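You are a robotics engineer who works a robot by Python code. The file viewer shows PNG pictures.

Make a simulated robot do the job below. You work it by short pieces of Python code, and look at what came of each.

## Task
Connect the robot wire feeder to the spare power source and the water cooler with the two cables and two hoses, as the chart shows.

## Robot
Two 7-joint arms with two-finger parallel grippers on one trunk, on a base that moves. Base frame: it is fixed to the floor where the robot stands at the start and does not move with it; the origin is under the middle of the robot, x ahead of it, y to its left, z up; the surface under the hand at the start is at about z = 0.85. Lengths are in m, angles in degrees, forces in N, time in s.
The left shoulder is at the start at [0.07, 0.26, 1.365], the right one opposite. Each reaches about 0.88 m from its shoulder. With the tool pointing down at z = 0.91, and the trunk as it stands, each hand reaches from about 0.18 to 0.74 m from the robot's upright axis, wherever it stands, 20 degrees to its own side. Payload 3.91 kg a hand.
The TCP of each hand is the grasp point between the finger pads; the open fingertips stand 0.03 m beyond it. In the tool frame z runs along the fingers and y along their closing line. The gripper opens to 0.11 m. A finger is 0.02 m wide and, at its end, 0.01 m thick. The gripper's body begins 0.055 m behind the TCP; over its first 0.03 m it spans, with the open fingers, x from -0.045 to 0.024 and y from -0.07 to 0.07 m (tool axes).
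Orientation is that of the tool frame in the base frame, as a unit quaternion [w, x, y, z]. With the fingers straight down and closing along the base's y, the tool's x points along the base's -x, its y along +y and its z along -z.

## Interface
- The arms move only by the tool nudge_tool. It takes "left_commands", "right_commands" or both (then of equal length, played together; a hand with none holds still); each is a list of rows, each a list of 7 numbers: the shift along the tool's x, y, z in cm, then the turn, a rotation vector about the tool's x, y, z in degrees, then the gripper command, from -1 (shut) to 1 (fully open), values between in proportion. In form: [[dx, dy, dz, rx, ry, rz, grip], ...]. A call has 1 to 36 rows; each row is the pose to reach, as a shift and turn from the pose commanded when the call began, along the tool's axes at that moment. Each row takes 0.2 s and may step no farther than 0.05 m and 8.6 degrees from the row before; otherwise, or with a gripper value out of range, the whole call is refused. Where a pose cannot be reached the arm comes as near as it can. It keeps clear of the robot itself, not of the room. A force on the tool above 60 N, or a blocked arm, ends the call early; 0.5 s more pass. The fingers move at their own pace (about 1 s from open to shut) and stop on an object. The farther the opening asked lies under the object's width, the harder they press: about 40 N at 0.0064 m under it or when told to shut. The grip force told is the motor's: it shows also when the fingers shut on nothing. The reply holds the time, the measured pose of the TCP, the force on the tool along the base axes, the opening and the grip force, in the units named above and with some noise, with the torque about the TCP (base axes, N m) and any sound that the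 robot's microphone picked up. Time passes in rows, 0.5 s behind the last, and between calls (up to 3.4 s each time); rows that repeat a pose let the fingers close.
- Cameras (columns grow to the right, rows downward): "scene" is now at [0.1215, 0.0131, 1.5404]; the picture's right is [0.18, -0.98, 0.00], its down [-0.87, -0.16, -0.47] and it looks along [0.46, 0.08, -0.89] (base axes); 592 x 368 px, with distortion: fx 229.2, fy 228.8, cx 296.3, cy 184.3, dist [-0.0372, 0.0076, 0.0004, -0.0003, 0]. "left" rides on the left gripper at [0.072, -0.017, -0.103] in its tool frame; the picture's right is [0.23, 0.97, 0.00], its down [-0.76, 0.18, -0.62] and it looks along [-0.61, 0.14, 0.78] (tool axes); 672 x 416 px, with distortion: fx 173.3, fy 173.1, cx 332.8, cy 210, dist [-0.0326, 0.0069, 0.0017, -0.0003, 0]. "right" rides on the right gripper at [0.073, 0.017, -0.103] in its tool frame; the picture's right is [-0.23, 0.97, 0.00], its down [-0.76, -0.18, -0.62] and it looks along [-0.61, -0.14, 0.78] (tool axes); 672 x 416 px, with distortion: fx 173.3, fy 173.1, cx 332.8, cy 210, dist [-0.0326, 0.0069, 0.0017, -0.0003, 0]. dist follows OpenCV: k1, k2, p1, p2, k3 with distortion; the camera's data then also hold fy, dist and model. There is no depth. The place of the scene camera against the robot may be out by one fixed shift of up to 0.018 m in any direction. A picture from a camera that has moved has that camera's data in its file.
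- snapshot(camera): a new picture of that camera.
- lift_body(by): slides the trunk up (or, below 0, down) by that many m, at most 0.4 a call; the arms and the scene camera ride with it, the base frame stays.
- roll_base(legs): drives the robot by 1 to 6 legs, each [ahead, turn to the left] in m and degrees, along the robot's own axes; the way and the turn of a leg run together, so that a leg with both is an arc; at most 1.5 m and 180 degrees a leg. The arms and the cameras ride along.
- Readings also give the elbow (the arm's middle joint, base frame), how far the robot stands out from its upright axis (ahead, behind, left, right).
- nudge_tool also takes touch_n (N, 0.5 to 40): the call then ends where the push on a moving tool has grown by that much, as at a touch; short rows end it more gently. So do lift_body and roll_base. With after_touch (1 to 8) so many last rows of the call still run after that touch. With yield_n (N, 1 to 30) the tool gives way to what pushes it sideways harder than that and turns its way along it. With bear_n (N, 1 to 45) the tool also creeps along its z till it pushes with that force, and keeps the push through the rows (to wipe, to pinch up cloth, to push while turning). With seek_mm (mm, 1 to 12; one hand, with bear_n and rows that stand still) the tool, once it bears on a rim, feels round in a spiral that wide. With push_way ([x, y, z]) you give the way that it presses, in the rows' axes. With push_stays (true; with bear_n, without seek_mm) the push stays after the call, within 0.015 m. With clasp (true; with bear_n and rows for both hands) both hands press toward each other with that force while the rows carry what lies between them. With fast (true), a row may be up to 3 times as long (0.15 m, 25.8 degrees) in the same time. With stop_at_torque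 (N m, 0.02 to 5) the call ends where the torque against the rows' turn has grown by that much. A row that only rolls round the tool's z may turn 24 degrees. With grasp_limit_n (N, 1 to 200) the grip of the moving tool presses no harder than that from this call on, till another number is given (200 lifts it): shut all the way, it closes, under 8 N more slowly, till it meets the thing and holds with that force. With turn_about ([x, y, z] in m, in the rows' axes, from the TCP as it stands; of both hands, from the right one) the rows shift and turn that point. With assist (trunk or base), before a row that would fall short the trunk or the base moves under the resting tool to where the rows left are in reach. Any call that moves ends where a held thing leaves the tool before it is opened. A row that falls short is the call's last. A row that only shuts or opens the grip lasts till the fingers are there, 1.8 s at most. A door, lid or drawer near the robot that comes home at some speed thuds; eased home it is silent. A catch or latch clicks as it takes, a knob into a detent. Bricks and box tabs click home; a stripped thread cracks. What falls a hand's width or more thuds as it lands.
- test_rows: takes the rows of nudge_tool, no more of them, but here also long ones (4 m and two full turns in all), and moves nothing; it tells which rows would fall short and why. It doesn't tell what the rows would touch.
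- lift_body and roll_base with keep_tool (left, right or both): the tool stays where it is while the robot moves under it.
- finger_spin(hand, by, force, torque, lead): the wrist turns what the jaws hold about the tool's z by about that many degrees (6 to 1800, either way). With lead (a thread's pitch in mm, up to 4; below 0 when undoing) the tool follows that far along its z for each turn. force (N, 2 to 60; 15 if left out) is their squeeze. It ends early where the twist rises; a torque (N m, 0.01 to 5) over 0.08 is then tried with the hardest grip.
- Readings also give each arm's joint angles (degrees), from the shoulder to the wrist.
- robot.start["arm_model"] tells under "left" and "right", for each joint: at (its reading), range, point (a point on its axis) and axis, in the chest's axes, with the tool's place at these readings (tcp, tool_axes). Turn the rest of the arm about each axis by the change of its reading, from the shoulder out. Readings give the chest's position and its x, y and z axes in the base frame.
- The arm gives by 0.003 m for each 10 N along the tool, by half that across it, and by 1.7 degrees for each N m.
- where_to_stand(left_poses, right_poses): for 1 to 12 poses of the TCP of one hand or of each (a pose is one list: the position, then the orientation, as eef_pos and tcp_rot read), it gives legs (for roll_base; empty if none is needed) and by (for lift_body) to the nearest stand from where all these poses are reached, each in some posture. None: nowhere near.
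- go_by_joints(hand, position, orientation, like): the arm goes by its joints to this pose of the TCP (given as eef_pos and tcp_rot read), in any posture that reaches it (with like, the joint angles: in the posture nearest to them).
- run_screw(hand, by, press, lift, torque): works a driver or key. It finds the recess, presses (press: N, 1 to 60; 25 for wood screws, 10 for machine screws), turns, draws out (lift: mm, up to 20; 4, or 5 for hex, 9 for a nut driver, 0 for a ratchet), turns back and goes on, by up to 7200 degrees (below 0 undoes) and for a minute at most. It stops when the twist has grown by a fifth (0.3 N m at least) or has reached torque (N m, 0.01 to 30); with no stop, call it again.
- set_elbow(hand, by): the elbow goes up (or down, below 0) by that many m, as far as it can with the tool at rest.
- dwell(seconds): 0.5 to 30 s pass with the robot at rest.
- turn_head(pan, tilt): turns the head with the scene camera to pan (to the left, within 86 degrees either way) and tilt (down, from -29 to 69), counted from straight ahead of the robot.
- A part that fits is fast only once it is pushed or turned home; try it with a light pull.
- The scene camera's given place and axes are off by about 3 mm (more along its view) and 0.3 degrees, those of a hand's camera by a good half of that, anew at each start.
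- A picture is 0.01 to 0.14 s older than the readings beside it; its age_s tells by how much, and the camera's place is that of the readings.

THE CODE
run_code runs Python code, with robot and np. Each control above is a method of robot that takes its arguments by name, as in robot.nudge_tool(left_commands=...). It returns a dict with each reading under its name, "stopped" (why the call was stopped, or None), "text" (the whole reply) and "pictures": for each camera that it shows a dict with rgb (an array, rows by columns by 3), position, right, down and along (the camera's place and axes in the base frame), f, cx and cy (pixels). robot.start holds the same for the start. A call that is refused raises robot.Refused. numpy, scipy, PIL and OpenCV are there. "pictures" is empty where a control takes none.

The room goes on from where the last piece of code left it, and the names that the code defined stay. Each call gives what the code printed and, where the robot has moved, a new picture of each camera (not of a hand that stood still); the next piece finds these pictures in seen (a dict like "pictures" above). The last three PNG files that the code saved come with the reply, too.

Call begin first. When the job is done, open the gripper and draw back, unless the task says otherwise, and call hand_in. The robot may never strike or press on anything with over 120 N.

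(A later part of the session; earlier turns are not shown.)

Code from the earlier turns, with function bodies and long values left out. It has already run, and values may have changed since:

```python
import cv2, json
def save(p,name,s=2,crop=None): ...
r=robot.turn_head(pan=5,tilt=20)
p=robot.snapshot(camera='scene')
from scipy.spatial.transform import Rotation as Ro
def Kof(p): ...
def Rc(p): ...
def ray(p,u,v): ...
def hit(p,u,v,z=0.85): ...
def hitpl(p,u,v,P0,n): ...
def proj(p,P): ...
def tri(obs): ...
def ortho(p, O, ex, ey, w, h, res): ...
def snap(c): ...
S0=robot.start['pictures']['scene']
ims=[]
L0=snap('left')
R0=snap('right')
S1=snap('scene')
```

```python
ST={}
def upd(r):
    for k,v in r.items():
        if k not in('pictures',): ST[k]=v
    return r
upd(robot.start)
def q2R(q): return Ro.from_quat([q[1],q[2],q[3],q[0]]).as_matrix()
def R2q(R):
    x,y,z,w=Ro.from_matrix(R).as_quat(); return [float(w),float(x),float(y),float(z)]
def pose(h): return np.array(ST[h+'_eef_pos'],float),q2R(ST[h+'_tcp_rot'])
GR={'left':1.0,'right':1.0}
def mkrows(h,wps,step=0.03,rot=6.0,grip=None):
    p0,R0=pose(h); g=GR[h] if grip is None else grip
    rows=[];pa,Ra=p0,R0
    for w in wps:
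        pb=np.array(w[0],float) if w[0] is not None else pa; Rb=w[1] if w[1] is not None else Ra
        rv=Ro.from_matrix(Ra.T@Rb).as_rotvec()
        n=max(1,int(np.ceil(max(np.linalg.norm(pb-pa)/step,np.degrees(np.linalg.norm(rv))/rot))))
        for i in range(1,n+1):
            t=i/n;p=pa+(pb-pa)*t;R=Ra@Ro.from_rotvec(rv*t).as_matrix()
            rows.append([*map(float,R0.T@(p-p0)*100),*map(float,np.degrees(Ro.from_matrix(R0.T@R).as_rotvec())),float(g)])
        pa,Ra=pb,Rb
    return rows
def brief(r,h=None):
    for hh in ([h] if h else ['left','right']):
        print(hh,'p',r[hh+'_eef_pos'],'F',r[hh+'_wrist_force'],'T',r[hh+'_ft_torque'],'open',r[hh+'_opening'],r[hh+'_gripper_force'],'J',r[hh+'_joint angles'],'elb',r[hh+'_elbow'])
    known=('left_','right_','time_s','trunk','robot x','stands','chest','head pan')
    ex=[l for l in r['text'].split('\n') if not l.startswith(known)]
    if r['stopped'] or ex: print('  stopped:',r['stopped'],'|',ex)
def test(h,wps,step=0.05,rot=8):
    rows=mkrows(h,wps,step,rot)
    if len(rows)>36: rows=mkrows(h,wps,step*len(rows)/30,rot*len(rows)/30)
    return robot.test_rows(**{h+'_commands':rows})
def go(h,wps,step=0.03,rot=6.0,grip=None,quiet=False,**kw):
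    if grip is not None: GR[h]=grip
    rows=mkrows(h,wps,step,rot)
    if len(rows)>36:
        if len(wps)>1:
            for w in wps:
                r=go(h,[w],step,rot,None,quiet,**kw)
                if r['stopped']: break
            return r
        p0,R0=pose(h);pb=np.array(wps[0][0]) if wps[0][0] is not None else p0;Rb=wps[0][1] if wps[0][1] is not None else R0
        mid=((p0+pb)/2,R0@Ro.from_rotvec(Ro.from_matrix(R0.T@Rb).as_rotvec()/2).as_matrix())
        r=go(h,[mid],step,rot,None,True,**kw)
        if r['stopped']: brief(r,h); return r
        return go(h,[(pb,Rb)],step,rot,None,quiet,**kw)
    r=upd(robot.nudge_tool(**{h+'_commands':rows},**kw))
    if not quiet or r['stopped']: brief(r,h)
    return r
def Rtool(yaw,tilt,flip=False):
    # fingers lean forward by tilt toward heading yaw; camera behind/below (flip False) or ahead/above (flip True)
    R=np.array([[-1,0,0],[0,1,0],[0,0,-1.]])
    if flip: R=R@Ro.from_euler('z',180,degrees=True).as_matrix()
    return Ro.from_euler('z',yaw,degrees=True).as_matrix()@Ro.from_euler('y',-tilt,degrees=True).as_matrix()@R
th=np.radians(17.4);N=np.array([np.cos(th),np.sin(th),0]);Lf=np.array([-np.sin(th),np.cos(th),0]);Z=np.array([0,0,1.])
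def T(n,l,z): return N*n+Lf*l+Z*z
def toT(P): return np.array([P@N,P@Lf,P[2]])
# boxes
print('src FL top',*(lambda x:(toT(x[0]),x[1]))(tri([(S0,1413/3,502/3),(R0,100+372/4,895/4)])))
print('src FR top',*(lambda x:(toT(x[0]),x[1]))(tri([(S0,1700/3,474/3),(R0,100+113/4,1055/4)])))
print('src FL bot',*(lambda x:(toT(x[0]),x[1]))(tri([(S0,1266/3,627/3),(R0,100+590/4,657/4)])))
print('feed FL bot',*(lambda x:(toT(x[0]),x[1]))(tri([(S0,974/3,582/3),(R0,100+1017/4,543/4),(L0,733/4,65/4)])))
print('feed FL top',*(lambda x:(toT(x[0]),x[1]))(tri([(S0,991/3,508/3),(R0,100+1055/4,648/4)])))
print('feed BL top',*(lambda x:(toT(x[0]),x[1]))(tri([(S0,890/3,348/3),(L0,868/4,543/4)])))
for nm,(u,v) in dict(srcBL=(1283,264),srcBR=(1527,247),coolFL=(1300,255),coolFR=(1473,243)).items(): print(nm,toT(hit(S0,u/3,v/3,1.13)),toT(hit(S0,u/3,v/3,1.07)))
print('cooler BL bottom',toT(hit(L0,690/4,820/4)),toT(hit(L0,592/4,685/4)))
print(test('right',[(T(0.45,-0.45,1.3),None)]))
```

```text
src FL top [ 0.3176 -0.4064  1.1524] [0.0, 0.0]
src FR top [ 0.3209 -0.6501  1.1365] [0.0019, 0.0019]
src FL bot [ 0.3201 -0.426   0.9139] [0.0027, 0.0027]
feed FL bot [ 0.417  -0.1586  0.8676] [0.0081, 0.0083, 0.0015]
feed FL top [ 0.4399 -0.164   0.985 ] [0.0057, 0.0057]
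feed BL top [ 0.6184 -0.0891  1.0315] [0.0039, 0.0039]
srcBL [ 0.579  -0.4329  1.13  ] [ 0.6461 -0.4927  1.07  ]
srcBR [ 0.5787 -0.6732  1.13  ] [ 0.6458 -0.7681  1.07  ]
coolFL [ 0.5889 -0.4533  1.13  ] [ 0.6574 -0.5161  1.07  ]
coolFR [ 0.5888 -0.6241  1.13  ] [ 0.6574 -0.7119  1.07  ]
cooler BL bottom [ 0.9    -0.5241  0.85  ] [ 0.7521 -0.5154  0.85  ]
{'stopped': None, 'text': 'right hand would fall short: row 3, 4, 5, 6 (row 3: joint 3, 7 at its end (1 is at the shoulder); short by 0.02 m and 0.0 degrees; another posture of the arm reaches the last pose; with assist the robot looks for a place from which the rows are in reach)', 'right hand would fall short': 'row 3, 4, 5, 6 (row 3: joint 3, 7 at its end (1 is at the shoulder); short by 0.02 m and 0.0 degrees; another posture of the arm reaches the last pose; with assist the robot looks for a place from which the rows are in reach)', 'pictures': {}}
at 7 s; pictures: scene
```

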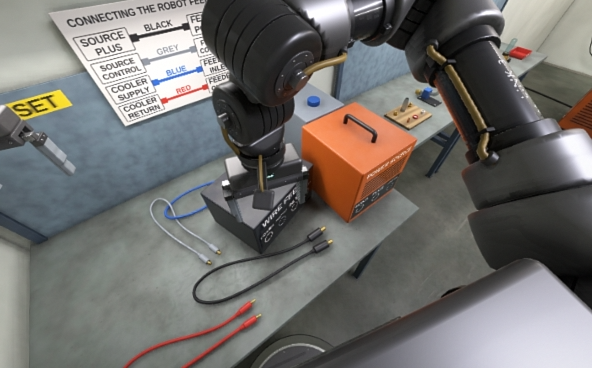

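```python
from scipy.optimize import least_squares
AM=robot.start['arm_model']
def rod(a,t):
    K=np.array([[0,-a[2],a[1]],[a[2],0,-a[0]],[-a[1],a[0],0]]);return np.eye(3)+np.sin(t)*K+(1-np.cos(t))*K@K
AX={h:[np.array(a)/np.linalg.norm(a) for a in AM[h]['axis']] for h in AM}
PT={h:np.array(AM[h]['point']) for h in AM}
def chest(): return np.array(ST['chest position']),np.array(ST['chest axes']).T
def fk(h,q,ch=None):
    c,Rch=chest() if ch is None else ch
    R=Rch.copy();t=c.copy();pts=[]
    for i in range(7):
        pts.append(R@PT[h][i]+t)
        Ri=rod(AX[h][i],np.radians(q[i]-AM[h]['at'][i]))
        t=t+R@(PT[h][i]-Ri@PT[h][i]);R=R@Ri
    return R@np.array(AM[h]['tcp'])+t,R@np.array(AM[h]['tool_axes']).T,np.array(pts)
def ik(h,p,R,q0,ch=None,w=0.0005,marg=3):
    rg=np.array(AM[h]['range']);lo=rg[:,0]+marg;hi=rg[:,1]-marg
    q0=np.clip(q0,lo+.01,hi-.01)
    def f(q):
        a,B,_=fk(h,q,ch);return np.r_[(a-p)*10,Ro.from_matrix(R.T@B).as_rotvec()*2,(q-q0)*w*0.1]
    s=least_squares(f,q0,bounds=(lo,hi),x_scale=30,max_nfev=60)
    return s.x,np.linalg.norm(s.fun[:6])
def iks(h,p,R,ch=None,n=25,seed=0):
    rg=np.array(AM[h]['range']);rs=np.random.RandomState(seed);out=[]
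    for i in range(n):
        q,e=ik(h,p,R,rg[:,0]+(rg[:,1]-rg[:,0])*rs.uniform(.1,.9,7),ch)
        if e<0.01:
            m=np.min(np.minimum(q-rg[:,0],rg[:,1]-q));out.append((m,q,fk(h,q,ch)[2]))
    out.sort(key=lambda x:-x[0]);return out
for h in AM:
    print(fk(h,ST[h+'_joint angles'])[:2])
for h in AM: print(h, fk(h,[0,0,0,0,0,0,0],(np.zeros(3),np.eye(3))))
for nm,p,R in [('down',T(.45,-.45,1.3),Rtool(0,0)),('t45',T(.3,-.45,1.25),Rtool(17,45)),('t45flip',T(.3,-.45,1.25),Rtool(17,45,True)),('low',T(.35,-.3,.92),Rtool(30,40)),('lowflip',T(.35,-.3,.92),Rtool(30,40,True))]:
    print(nm)
    for m,q,pts in iks('right',p,R)[:4]: print('  ',round(m),q.round(),pts[3])
```

```text
(array([0.5462, 0.3207, 1.2921]), array([[-1.    ,  0.0004,  0.0017],
       [ 0.0004,  1.    , -0.0009],
       [-0.0017, -0.0009, -1.    ]]))
(array([ 0.3797, -0.0743,  1.2285]), array([[-1.    ,  0.0005, -0.0003],
       [ 0.0005,  1.    ,  0.0025],
       [ 0.0003,  0.0025, -1.    ]]))
left (array([ 0.0698,  0.2601, -0.8778]), array([[-1.    , -0.0001,  0.0001],
       [-0.0001,  1.    ,  0.0001],
       [-0.0001,  0.0001, -1.    ]]), array([[ 0.0698,  0.1876,  0.0001],
       [ 0.0698,  0.26  ,  0.0001],
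       [ 0.0698,  0.26  , -0.1134],
       [ 0.1008,  0.2601, -0.3782],
       [ 0.0699,  0.2601, -0.6103],
       [ 0.0698,  0.2601, -0.6878],
       [ 0.0698,  0.2601, -0.7428]]))
right (array([ 0.0698, -0.2602, -0.8779]), array([[-1.    , -0.    ,  0.    ],
       [-0.    ,  1.    ,  0.0001],
       [-0.    ,  0.0001, -1.    ]]), array([[ 0.0698, -0.1879,  0.0001],
       [ 0.0698, -0.2603,  0.0001],
       [ 0.0698, -0.2603, -0.1134],
       [ 0.1009, -0.2602, -0.3782],
       [ 0.0698, -0.2602, -0.6103],
       [ 0.0699, -0.2601, -0.6879],
       [ 0.0698, -0.2602, -0.7429]]))
down
   5 [ 134.  -18.  132.   90.   65.   41. -155.] [ 0.3502 -0.1619  1.6026]
t45
t45flip
low
   22 [  0.  30. -23. 122. -46. -57.  56.] [ 0.101  -0.4363  1.0306]
   22 [  3.  34. -30. 122. -41. -56.  59.] [ 0.1162 -0.4594  1.0456]
   22 [  3.  34. -30. 122. -41. -56.  59.] [ 0.1164 -0.4597  1.0458]
   22 [  5.  36. -33. 122. -38. -56.  60.] [ 0.124  -0.4692  1.0532]
lowflip
   22 [  -3.   20.  -11.  122.  -56.  -58. -128.] [ 0.0798 -0.3866  1.0076]
   22 [   1.   30.  -23.  122.  -46.  -57. -123.] [ 0.1025 -0.4389  1.0321]
   22 [   1.   31.  -25.  122.  -44.  -57. -123.] [ 0.106  -0.4446  1.0356]
   22 [   7.   38.  -37.  122.  -36.  -56. -119.] [ 0.1318 -0.4778  1.0606]
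at 7 s; pictures: none, as the robot has not moved
```

```python
print(toT(hit(S0,390/3,715/3)),toT(hit(S0,470/3,325/3)))
for tgt in [(0.42,0.22,1.15),(0.40,0.25,1.10),(0.35,0.2,1.1)]:
    print(tgt,test('left',[(tgt,None)])['text'])
    q,e=ik('left',np.array(tgt),Rtool(0,0),np.array(ST['left_joint angles']),marg=0.3);print(q.round(),e,fk('left',q)[2][3:5])
```

```text
[0.3562 0.4628 0.85  ] [0.9113 0.47   0.85  ]
(0.42, 0.22, 1.15) left hand would fall short: row 4, 5 (row 4: joint 5, 7 at its end (1 is at the shoulder); short by 0.017 m and 0.0 degrees; the last pose is in reach with the trunk moved by -0.25 m; with assist the robot looks for a place from which the rows are in reach)
[102.  38. -96. 124. -84.  12. 172.] 0.2653825768134162 [[0.383  0.4672 1.4265]
 [0.4317 0.2385 1.4148]]
(0.4, 0.25, 1.1) left hand would fall short: row 5, 6 (row 5: joint 5, 7 at its end (1 is at the shoulder); short by 0.021 m and 0.0 degrees; the last pose is in reach with the trunk moved by -0.3 m; with assist the robot looks for a place from which the rows are in reach)
[ 93.  43. -95. 129. -84.   3. 172.] 0.21430526051313314 [[0.3661 0.4982 1.3796]
 [0.4162 0.27   1.3646]]
(0.35, 0.2, 1.1) left hand would fall short: row 4, 5, 6, 7 (row 4: joint 5, 7 at its end (1 is at the shoulder); short by 0.02 m and 0.0 degrees; another posture of the arm reaches the last pose; with assist the robot looks for a place from which the rows are in reach)
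[ 123.   28. -147.  138.  -33.   -3.  172.] 0.5575259584501713 [[0.3723 0.4223 1.5293]
 [0.3795 0.2649 1.3562]]
at 7 s; pictures: scene
```

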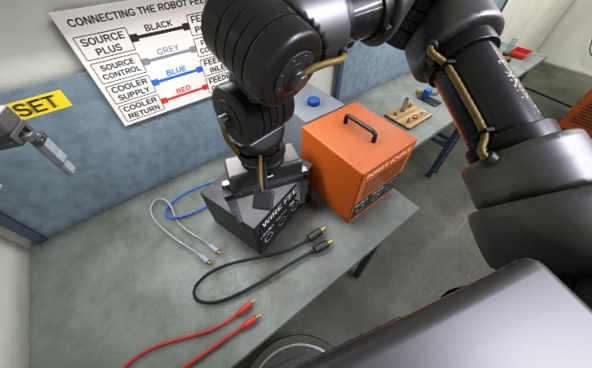

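```python
for tgt,R in [((0.42,0.2,1.27),Rtool(0,0)),((0.45,0.15,1.2),Rtool(-30,30)),((0.45,0.15,1.2),Rtool(-60,30)),((0.45,0.15,1.2),Rtool(-45,45)),((0.45,0.15,1.15),Rtool(-45,45))]:
    print(tgt,test('left',[(tgt,R)])['text'])
    q,e=ik('left',np.array(tgt),R,np.array(ST['left_joint angles']),marg=0.3);print(q.round(),e,[toT(x) for x in fk('left',q)[2][3:5]])
```

```text
(0.42, 0.2, 1.27) left hand would fall short: row 3, 4 (row 3: joint 5, 7 at its end (1 is at the shoulder); short by 0.003 m and 0.0 degrees; another posture of the arm reaches the last pose; with assist the robot looks for a place from which the rows are in reach)
[122.  32. -99. 120. -84.  31. 172.] 0.27740533090986197 [array([0.4728, 0.3093, 1.5388]), array([0.4541, 0.076 , 1.532 ])]
(0.45, 0.15, 1.2) every row is in reach
[ 115.   32. -105.  141.  -66.  -17.  167.] 1.5219754954869078e-05 [array([0.492 , 0.3022, 1.5005]), array([0.4015, 0.095 , 1.4398])]
(0.45, 0.15, 1.2) every row is in reach
[ 110.   43. -102.  134.  -56.   -4.  122.] 7.765373923774469e-05 [array([0.4847, 0.3673, 1.4618]), array([0.4502, 0.1375, 1.433 ])]
(0.45, 0.15, 1.2) every row is in reach
[ 107.   47. -104.  144.  -49.  -29.  134.] 1.1182414366089395e-05 [array([0.4803, 0.3897, 1.4393]), array([0.4219, 0.1663, 1.4008])]
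(0.45, 0.15, 1.15) every row is in reach
[  97.   48. -106.  141.  -44.  -36.  124.] 1.4559797306845508e-05 [array([0.4864, 0.3919, 1.3911]), array([0.433 , 0.1683, 1.347 ])]
at 7 s; pictures: scene
```

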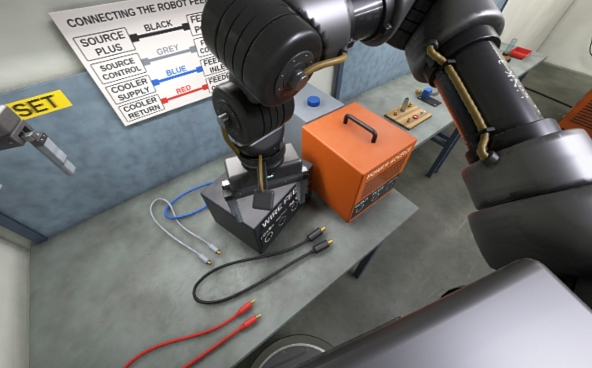

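```python
tgt,R=(0.47,0.17,1.24),Rtool(-28,18)
t=test('left',[(tgt,R)])['text'];print(t)
if 'every' in t:
    r=go('left',[(tgt,R)]);print(r['stands out'],toT(np.array(r['left_elbow'])))
```

```text
every row is in reach
left p [0.468, 0.1686, 1.2413] F [0.2, 0.2, 0.3] T [-0.02, -0.04, -0.04] open 0.11 0.1 J [126.0, 31.4, -111.2, 128.7, -62.7, 5.9, 159.3] elb [0.3496, 0.4291, 1.5554]
  stopped: None | ["left joints allow a turn about the tool's z of: [330.0, -10.0]"]
[0.516, 0.284, 0.506, 0.38] [0.4619 0.3049 1.5554]
at 9 s; pictures: scene, left
```

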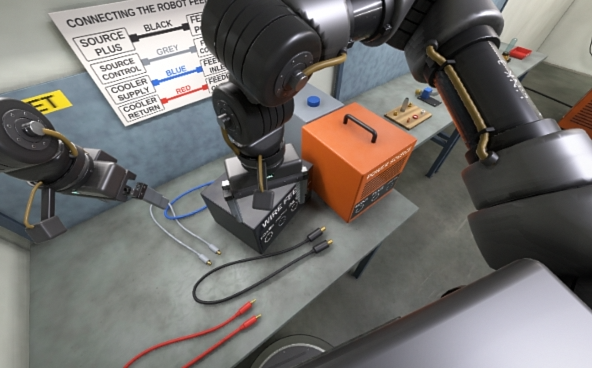

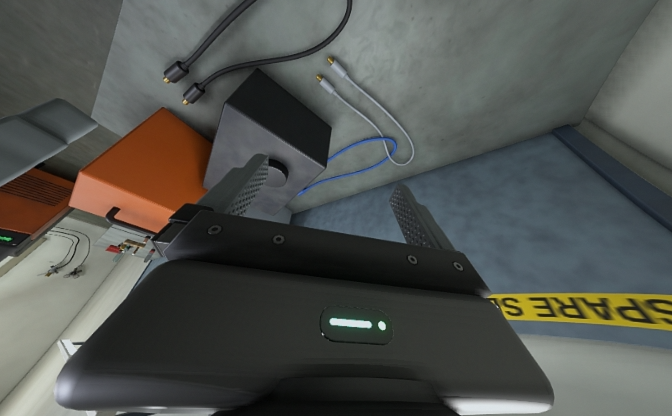

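```python
LT1=seen['left']
for u,v in [(228,18),(325,16),(352,36),(315,49)]:
    print(toT(hitpl(ims[0],u/2,v/2,T(0,-0.69,0),Lf)))
for u,v in [(715,8),(640,5),(622,22)]:
    print(toT(hitpl(ims[1],u/2,v/2,T(0,0.44,0),Lf)))
print(ims[0]['position'])
print('fence',toT(hit(ims[0],878/2,398/2,0)),toT(hit(ims[0],860/2,260/2,0)), 'leg',toT(hit(ims[0],612/2,678/2,0)))
for u,v in [(1290,0),(1287,530),(1070,835)]: print(toT(hit(S1,u/3,v/3,0)))
for u,v in [(1245,452),(1370,360),(1030,310),(1640,172)]: print(toT(hit(S1,u/3,v/3,0.85)))
```

```text
[ 0.9341 -0.69    1.6354]
[ 0.7307 -0.69    1.6303]
[ 0.6894 -0.69    1.6063]
[ 0.7671 -0.69    1.5926]
[0.9503 0.44   1.6437]
[0.7363 0.44   1.6345]
[0.6977 0.44   1.6155]
[ 0.1165 -0.0786  1.5829]
fence [-0.6228 -2.5473  0.    ] [-0.6575 -4.7889 -0.    ] leg [ 0.2605 -0.68    0.    ]
[ 4.4848 -8.4573  0.    ]
[ 0.486  -1.8887  0.    ]
[ 0.2638 -0.6831  0.    ]
[ 0.4175 -0.9897  0.85  ]
[ 0.4254 -1.3919  0.85  ]
[ 0.9101 -1.0126  0.85  ]
[ 0.429  -2.8721  0.85  ]
at 9 s; pictures: none, as the robot has not moved
```

```python
r=upd(robot.roll_base(legs=[[0,-35]]));brief(r);print(r['robot x, y, heading'])
robot.turn_head(pan=-80,tilt=45);A1=snap('scene')
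robot.turn_head(pan=10,tilt=50);A2=snap('scene')
save(A1,'a.png',2);save(A2,'b.png',3);save(snap('left'),'c.png',2)
```

```text
left p [0.4801, -0.1315, 1.2413] F [0.4, 0.9, -0.5] T [0.02, -0.01, -0.04] open 0.11 0.0 J [125.9, 31.5, -111.2, 128.8, -62.7, 5.9, 159.3] elb [0.5344, 0.1501, 1.553]
right p [0.2677, -0.2792, 1.229] F [0.9, 0.6, 0.7] T [-0.03, 0.0, 0.01] open 0.11 0.2 J [111.1, 12.5, -86.6, 126.6, -83.6, 21.2, -154.1] elb [0.1595, -0.498, 1.5022]
[0.0004, 0.0022, -35.4]
at 15 s; pictures: scene, right, left, a.png, b.png, c.png
```

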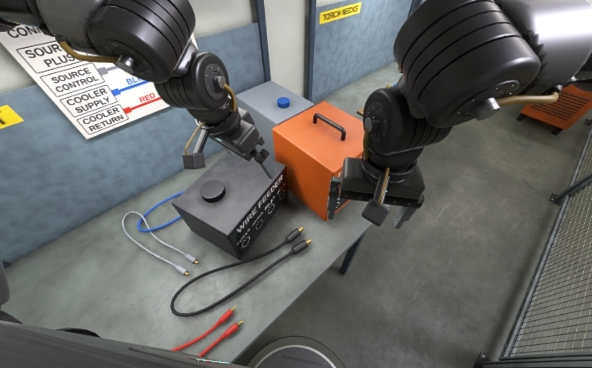

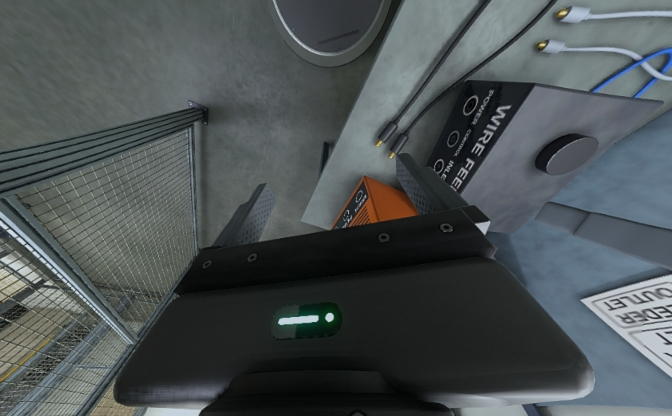

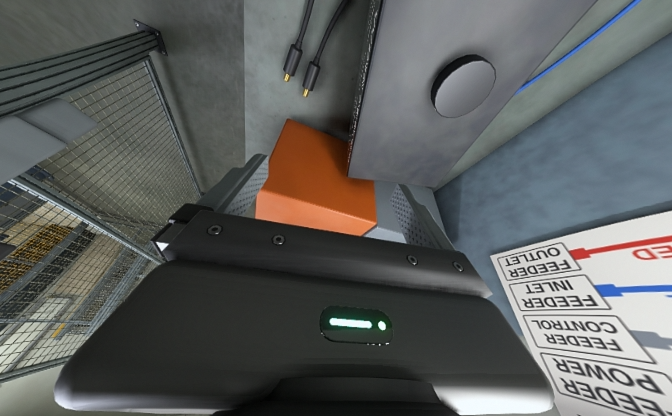

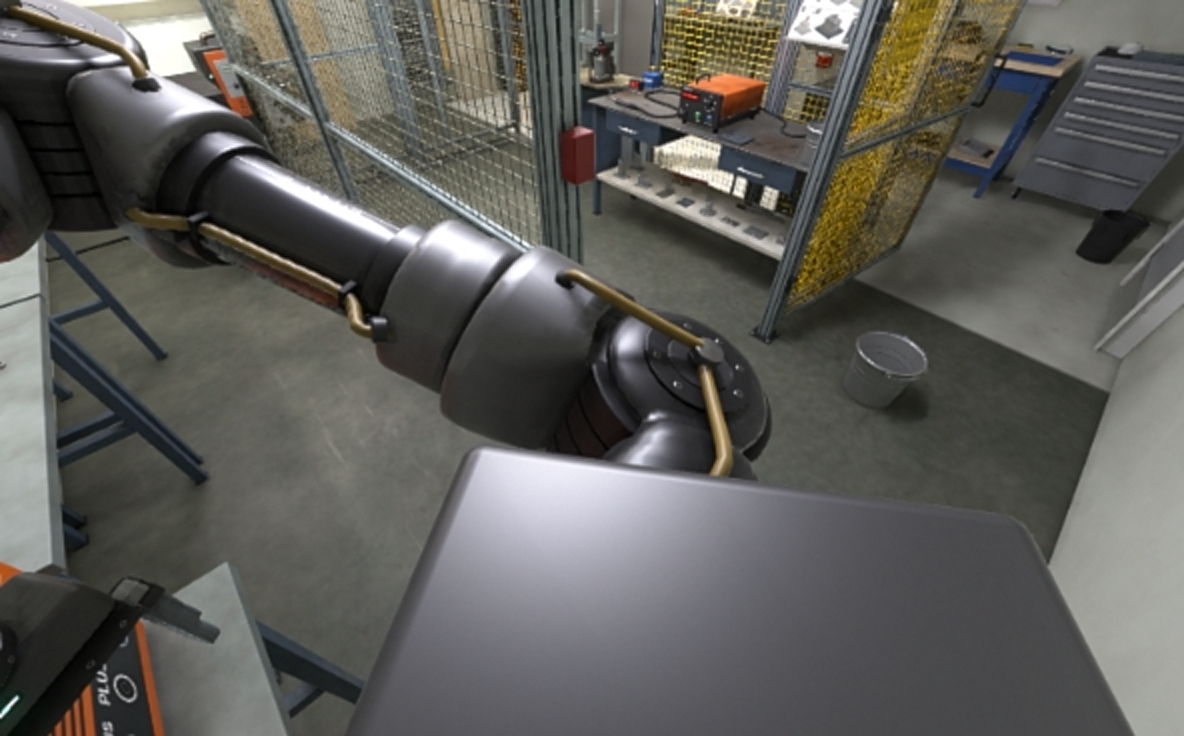

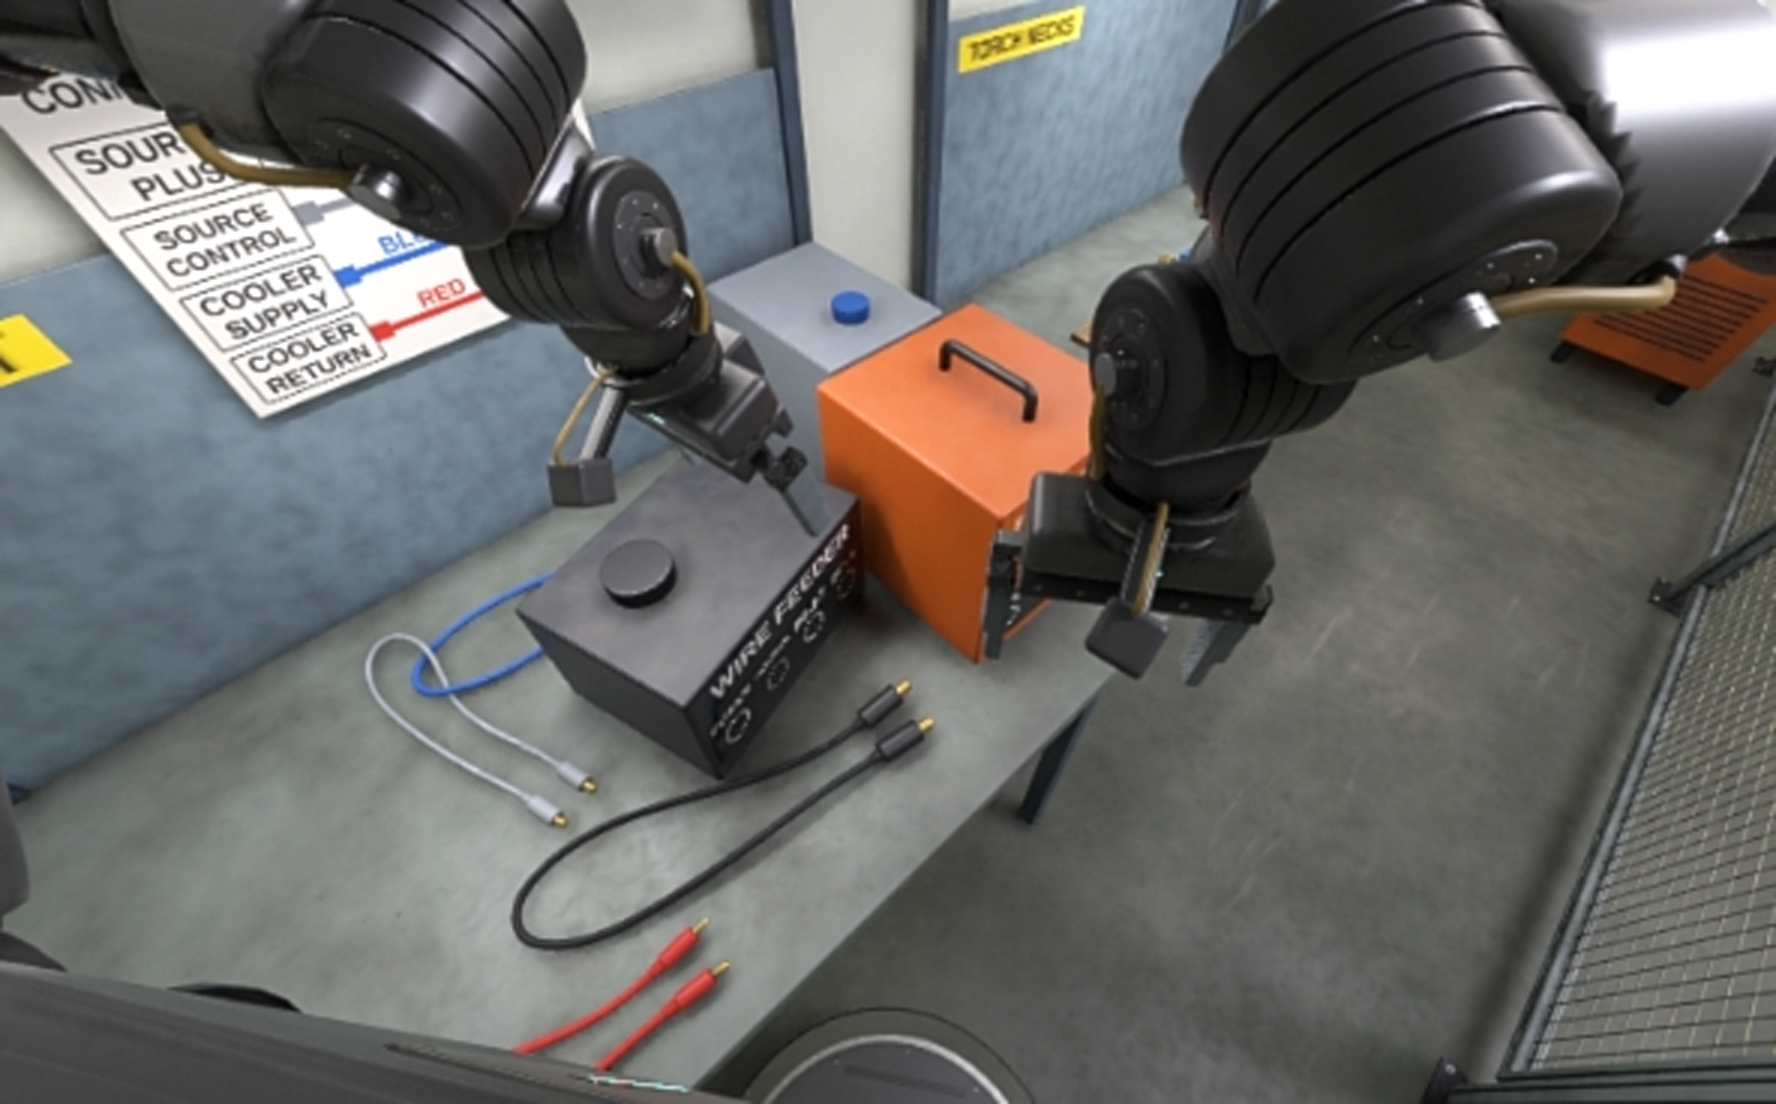

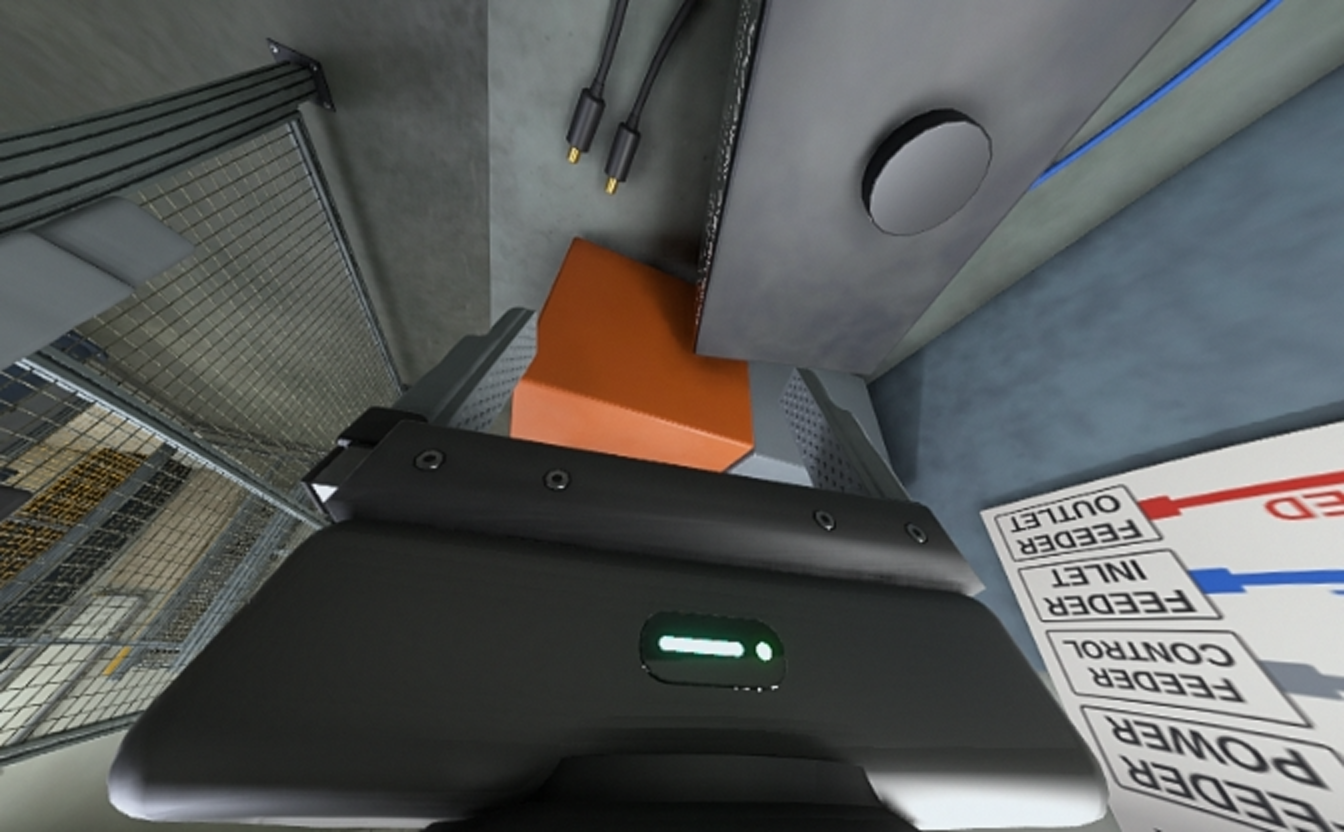

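```python
print('post',toT(hit(A2,1440/3,1080/3,0)),toT(hit(A2,1520/3,1065/3,0)),toT(hit(A2,1665/3,595/3,0)))
print('bucket',toT(hit(A1,870/2,395/2,0)),'post2',toT(hit(A1,765/2,335/2,0)))
RT1=seen['right'];LT2=seen['left']
print(toT(pose('left')[0]),toT(pose('right')[0]))
for tgt,R in [(T(.62,-.42,1.25),Rtool(-63,18)),(T(.62,-.5,1.25),Rtool(-55,25)),(T(.64,-.55,1.25),Rtool(-45,25))]:
    print(test('left',[(tgt,R)])['text'])
    q,e=ik('left',np.array(tgt),R,np.array(ST['left_joint angles']),marg=0.3);print(q.round(),e,[toT(x) for x in fk('left',q)[2][3:5]])
```

```text
post [-0.5627 -0.8729  0.    ] [-0.6589 -1.0059  0.    ] [-0.5989 -2.545   0.    ]
bucket [-1.9184 -0.259   0.    ] post2 [-1.926  -0.8257  0.    ]
[ 0.4188 -0.2691  1.2413] [ 0.172  -0.3465  1.229 ]
every row is in reach
[ 118.   19. -129.   65.  -55.   30.  116.] 6.111113176374173e-05 [array([ 0.5298, -0.1033,  1.5201]), array([ 0.5701, -0.3319,  1.4897])]
every row is in reach
[ 111.    9. -126.   46.  -54.   28.  119.] 4.5319184971849e-05 [array([ 0.4934, -0.1638,  1.4851]), array([ 0.5522, -0.3902,  1.477 ])]
left hand would fall short: row 8 (row 8: joint 3 at its end (1 is at the shoulder); short by 0.017 m and 1.0 degrees; another posture of the arm reaches the last pose; with assist the robot looks for a place from which the rows are in reach)
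[ 104.   -5. -147.   19.  -45.   47.  133.] 0.1000603483623882 [array([ 0.4331, -0.2238,  1.4311]), array([ 0.5344, -0.4342,  1.4483])]
at 15 s; pictures: scene
```

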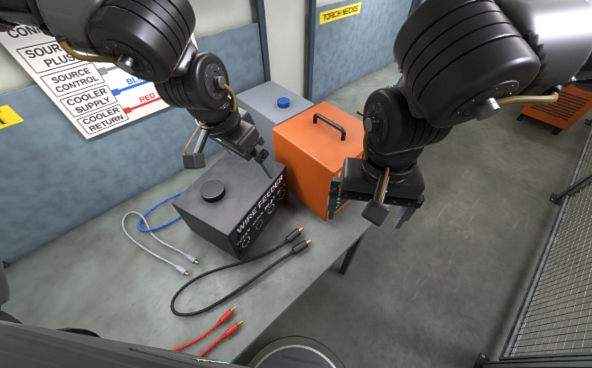

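```python
r=go('left',[(T(.615,-.46,1.25),Rtool(-60,20))])
LT3=snap('left');save(LT3,'a.png',3,(130,0,530,260))
print(toT(LT3['position']))
```

```text
left p [0.7249, -0.2558, 1.2495] F [-0.7, 0.0, -0.3] T [0.03, 0.0, 0.03] open 0.11 0.0 J [113.1, 12.8, -123.8, 52.6, -59.3, 29.0, 112.9] elb [0.5291, 0.016, 1.4979]
  stopped: None | ["left joints allow a turn about the tool's z of: [300.0, -80.0]"]
[ 0.5781 -0.3638  1.3217]
at 18 s; pictures: scene, left, a.png
```

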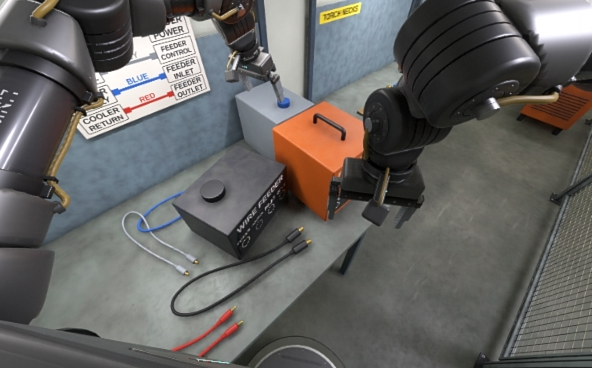

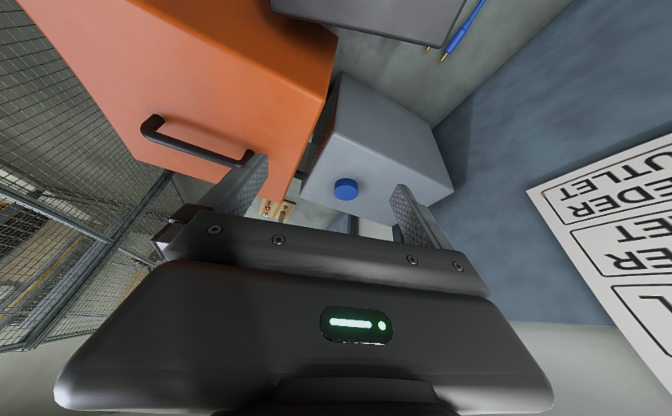

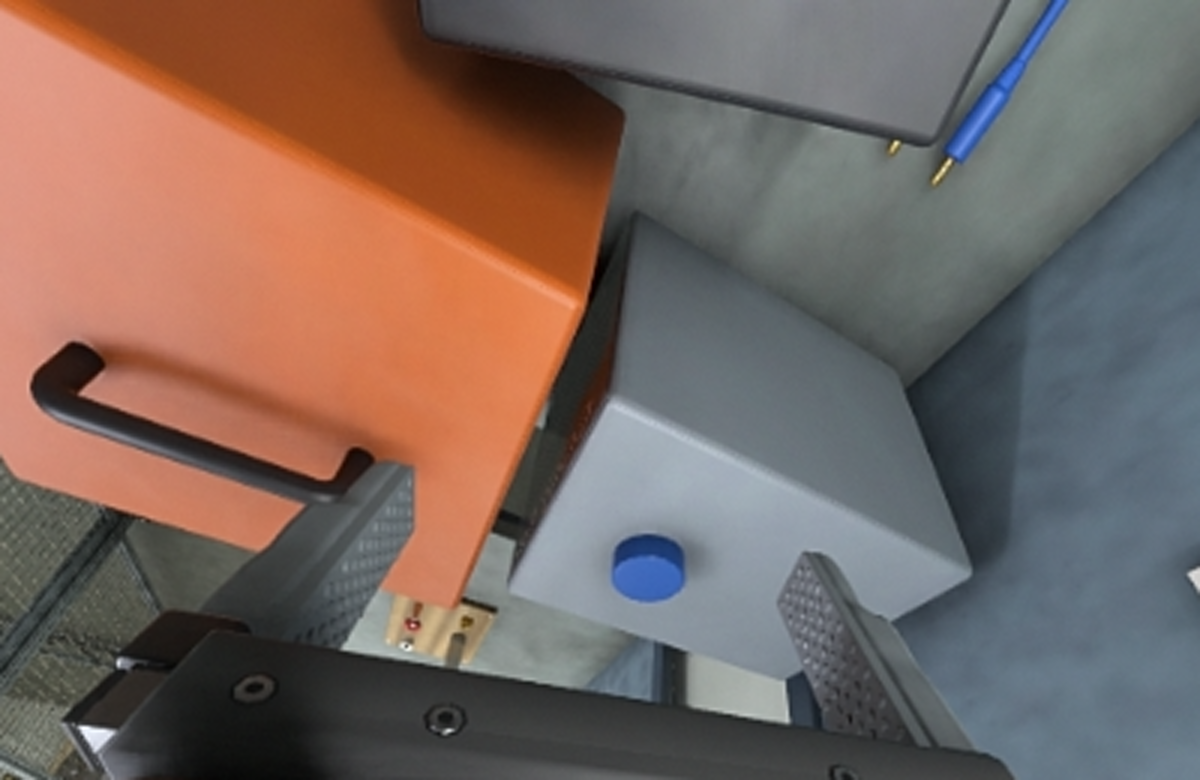

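```python
def P3(u,v): return (130+(u+.5)/3-.5,(v+.5)/3-.5)
def show(n,obs):
    X,e=tri(obs);print(n,toT(X),e);return X
show('srcBLtop',[(LT3,*P3(583,303)),(A2,818/3,385/3),(S0,1283/3,264/3)])
show('srcBRtop',[(LT3,*P3(455,608)),(A2,975/3,303/3),(S0,1527/3,247/3)])
show('coolFLtop',[(LT3,*P3(612,398)),(A2,833/3,370/3),(S1,915/3,367/3)])
show('coolFRtop',[(LT3,*P3(510,592)),(A2,943/3,314/3),(S0,1473/3,243/3)])
show('coolBRtop',[(LT3,*P3(785,678)),(A2,812/3,241/3)])
print('srcBLbot',toT(hit(LT3,*P3(626,113))),'coolFLbot',toT(hit(LT3,*P3(637,210))),'coolBL',toT(hit(LT3,*P3(903,378))))
save(LT3,'a.png',10,(280,60,360,210))
```

```text
srcBLtop [ 0.5984 -0.4595  1.1107] [0.0065, 0.0015, 0.0072]
srcBRtop [ 0.5926 -0.6989  1.1159] [0.0013, 0.0029, 0.0036]
coolFLtop [ 0.6278 -0.5023  1.094 ] [0.0053, 0.0022, 0.0069]
coolFRtop [ 0.6262 -0.6795  1.0965] [0.005, 0.0036, 0.0051]
coolBRtop [ 0.8658 -0.6656  1.1091] [0.0008, 0.0008]
srcBLbot [ 0.5968 -0.4665  0.85  ] coolFLbot [ 0.6285 -0.5116  0.85  ] coolBL [ 0.9088 -0.5147  0.85  ]
at 18 s; pictures: a.png
```

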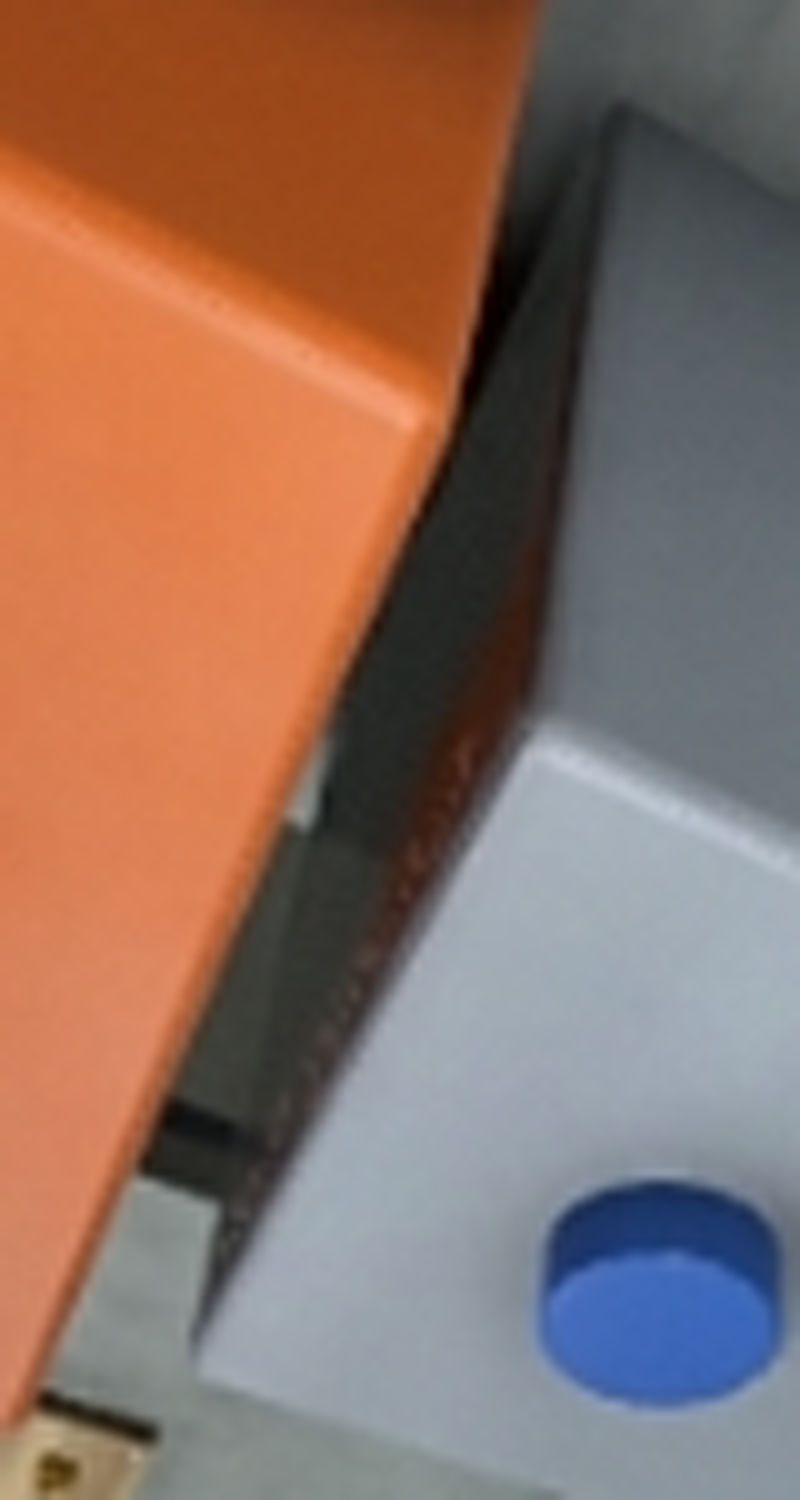

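```python
CAM={'left':np.array([0.072,-0.017,-0.103]),'right':np.array([0.073,0.017,-0.103])}
R=Rtool(-60,25)
tgt=T(0.590,-0.42,1.245)-R@CAM['left'];print(toT(tgt))
t=test('left',[(tgt,R)])['text'];print(t)
for y in(-0.06,0.06):
    print(toT(tgt+R@np.array([0,y,0.03])))
```

```text
[ 0.6303 -0.5225  1.1821]
every row is in reach
[ 0.5745 -0.5479  1.1549]
[ 0.6916 -0.5217  1.1549]
at 18 s; pictures: scene
```

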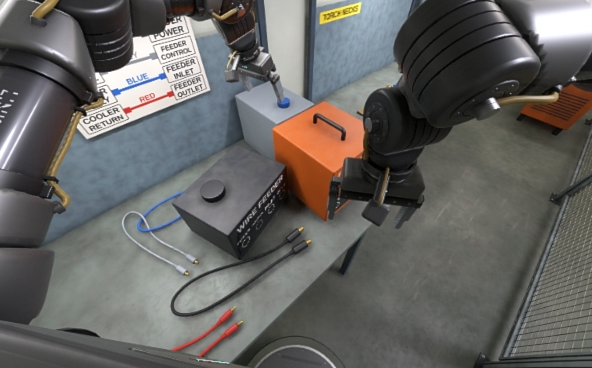

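```python
r=go('left',[(tgt,R)],step=0.015,touch_n=8)
LT4=snap('left');save(LT4,'a.png',5,(230,0,450,230))
o=ortho(LT4,T(0.629,-0.6,0.97),-Lf,-Z,0.26,0.28,0.0004)
o=(255*(o/255.)**0.5).astype(np.uint8)
save(o,'b.png',1)
```

```text
left p [0.757, -0.3103, 1.1814] F [-0.1, -1.0, -0.9] T [-0.01, 0.01, -0.03] open 0.11 0.0 J [102.1, 4.5, -129.6, 34.3, -47.2, 32.2, 112.9] elb [0.5192, -0.0415, 1.4263]
  stopped: None | ["left joints allow a turn about the tool's z of: [300.0, -70.0]"]
at 22 s; pictures: scene, left, a.png, b.png
```

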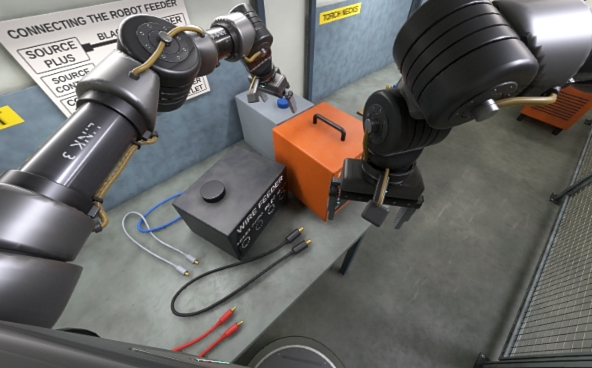

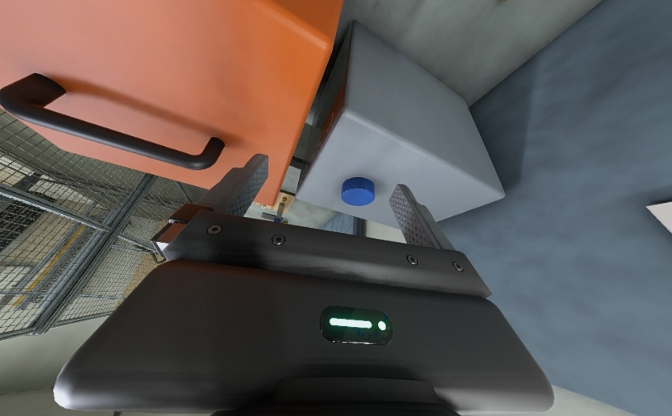

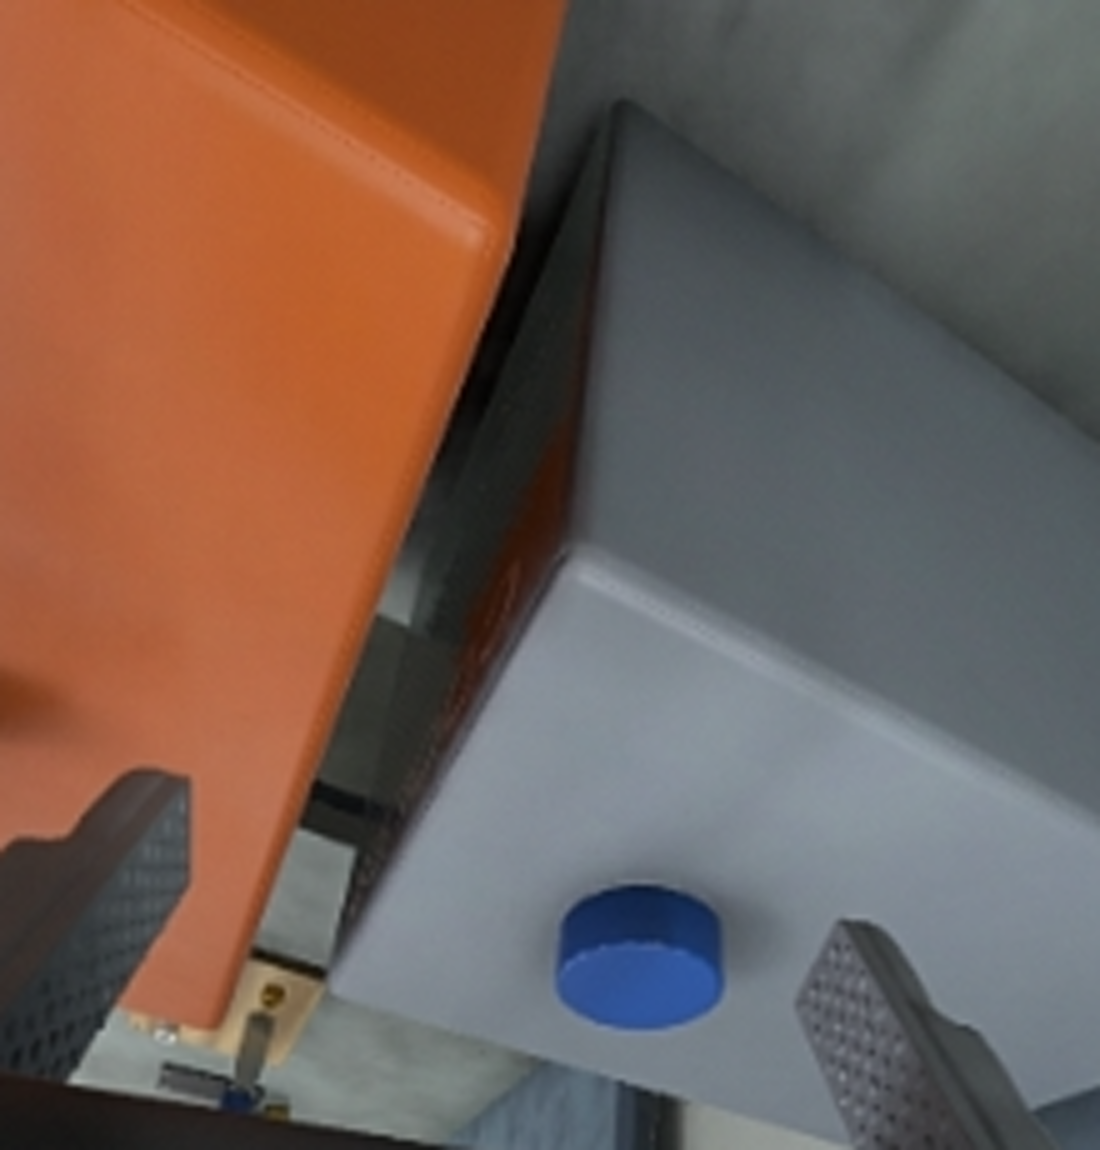

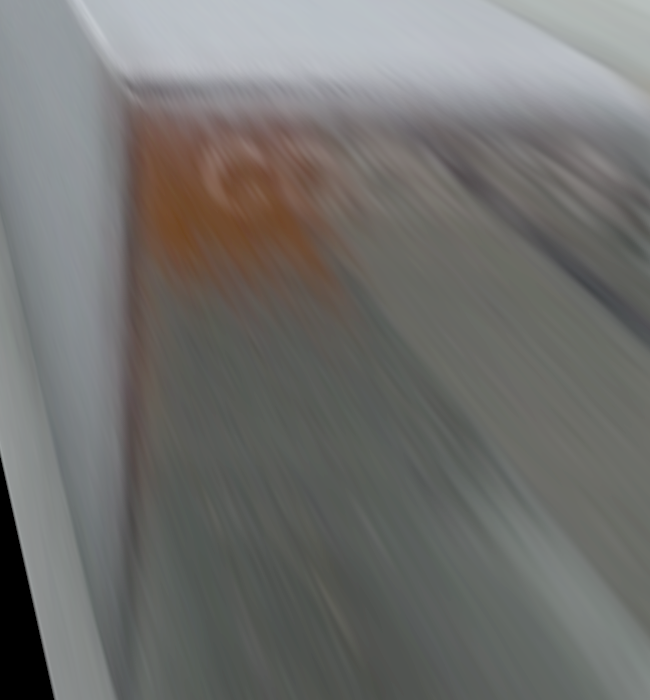

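```python
R=Rtool(-50,30)
tgt=T(0.535,-0.27,1.17)-R@CAM['left'];print(toT(tgt))
for y in(-0.06,0.06): print(toT(tgt+R@np.array([0,y,0.03])))
wps=[(T(0.6,-0.38,1.22),Rtool(-55,28)),(tgt,R)]
t=test('left',wps)['text'];print(t)
if 'every' in t:
    r=go('left',wps,step=0.02,touch_n=8)
    LT5=snap('left');save(LT5,'a.png',6,(260,0,460,200))
    o=ortho(LT5,T(0.629,-0.6,0.97),-Lf,-Z,0.26,0.28,0.0004)
    o=(255*(o/255.)**0.5).astype(np.uint8)
    save(o,'b.png',1)
```

```text
[ 0.5944 -0.3686  1.1168]
[ 0.5448 -0.4055  1.0908]
[ 0.6556 -0.3594  1.0908]
every row is in reach
left p [0.6784, -0.1742, 1.1149] F [0.0, 0.7, -0.7] T [0.01, -0.03, 0.0] open 0.11 0.1 J [104.5, 35.0, -119.4, 95.8, -46.9, -11.9, 134.7] elb [0.5809, 0.1468, 1.4303]
  stopped: None | ["left joints allow a turn about the tool's z of: [310.0, -40.0]"]
at 33 s; pictures: scene, left, a.png, b.png
```

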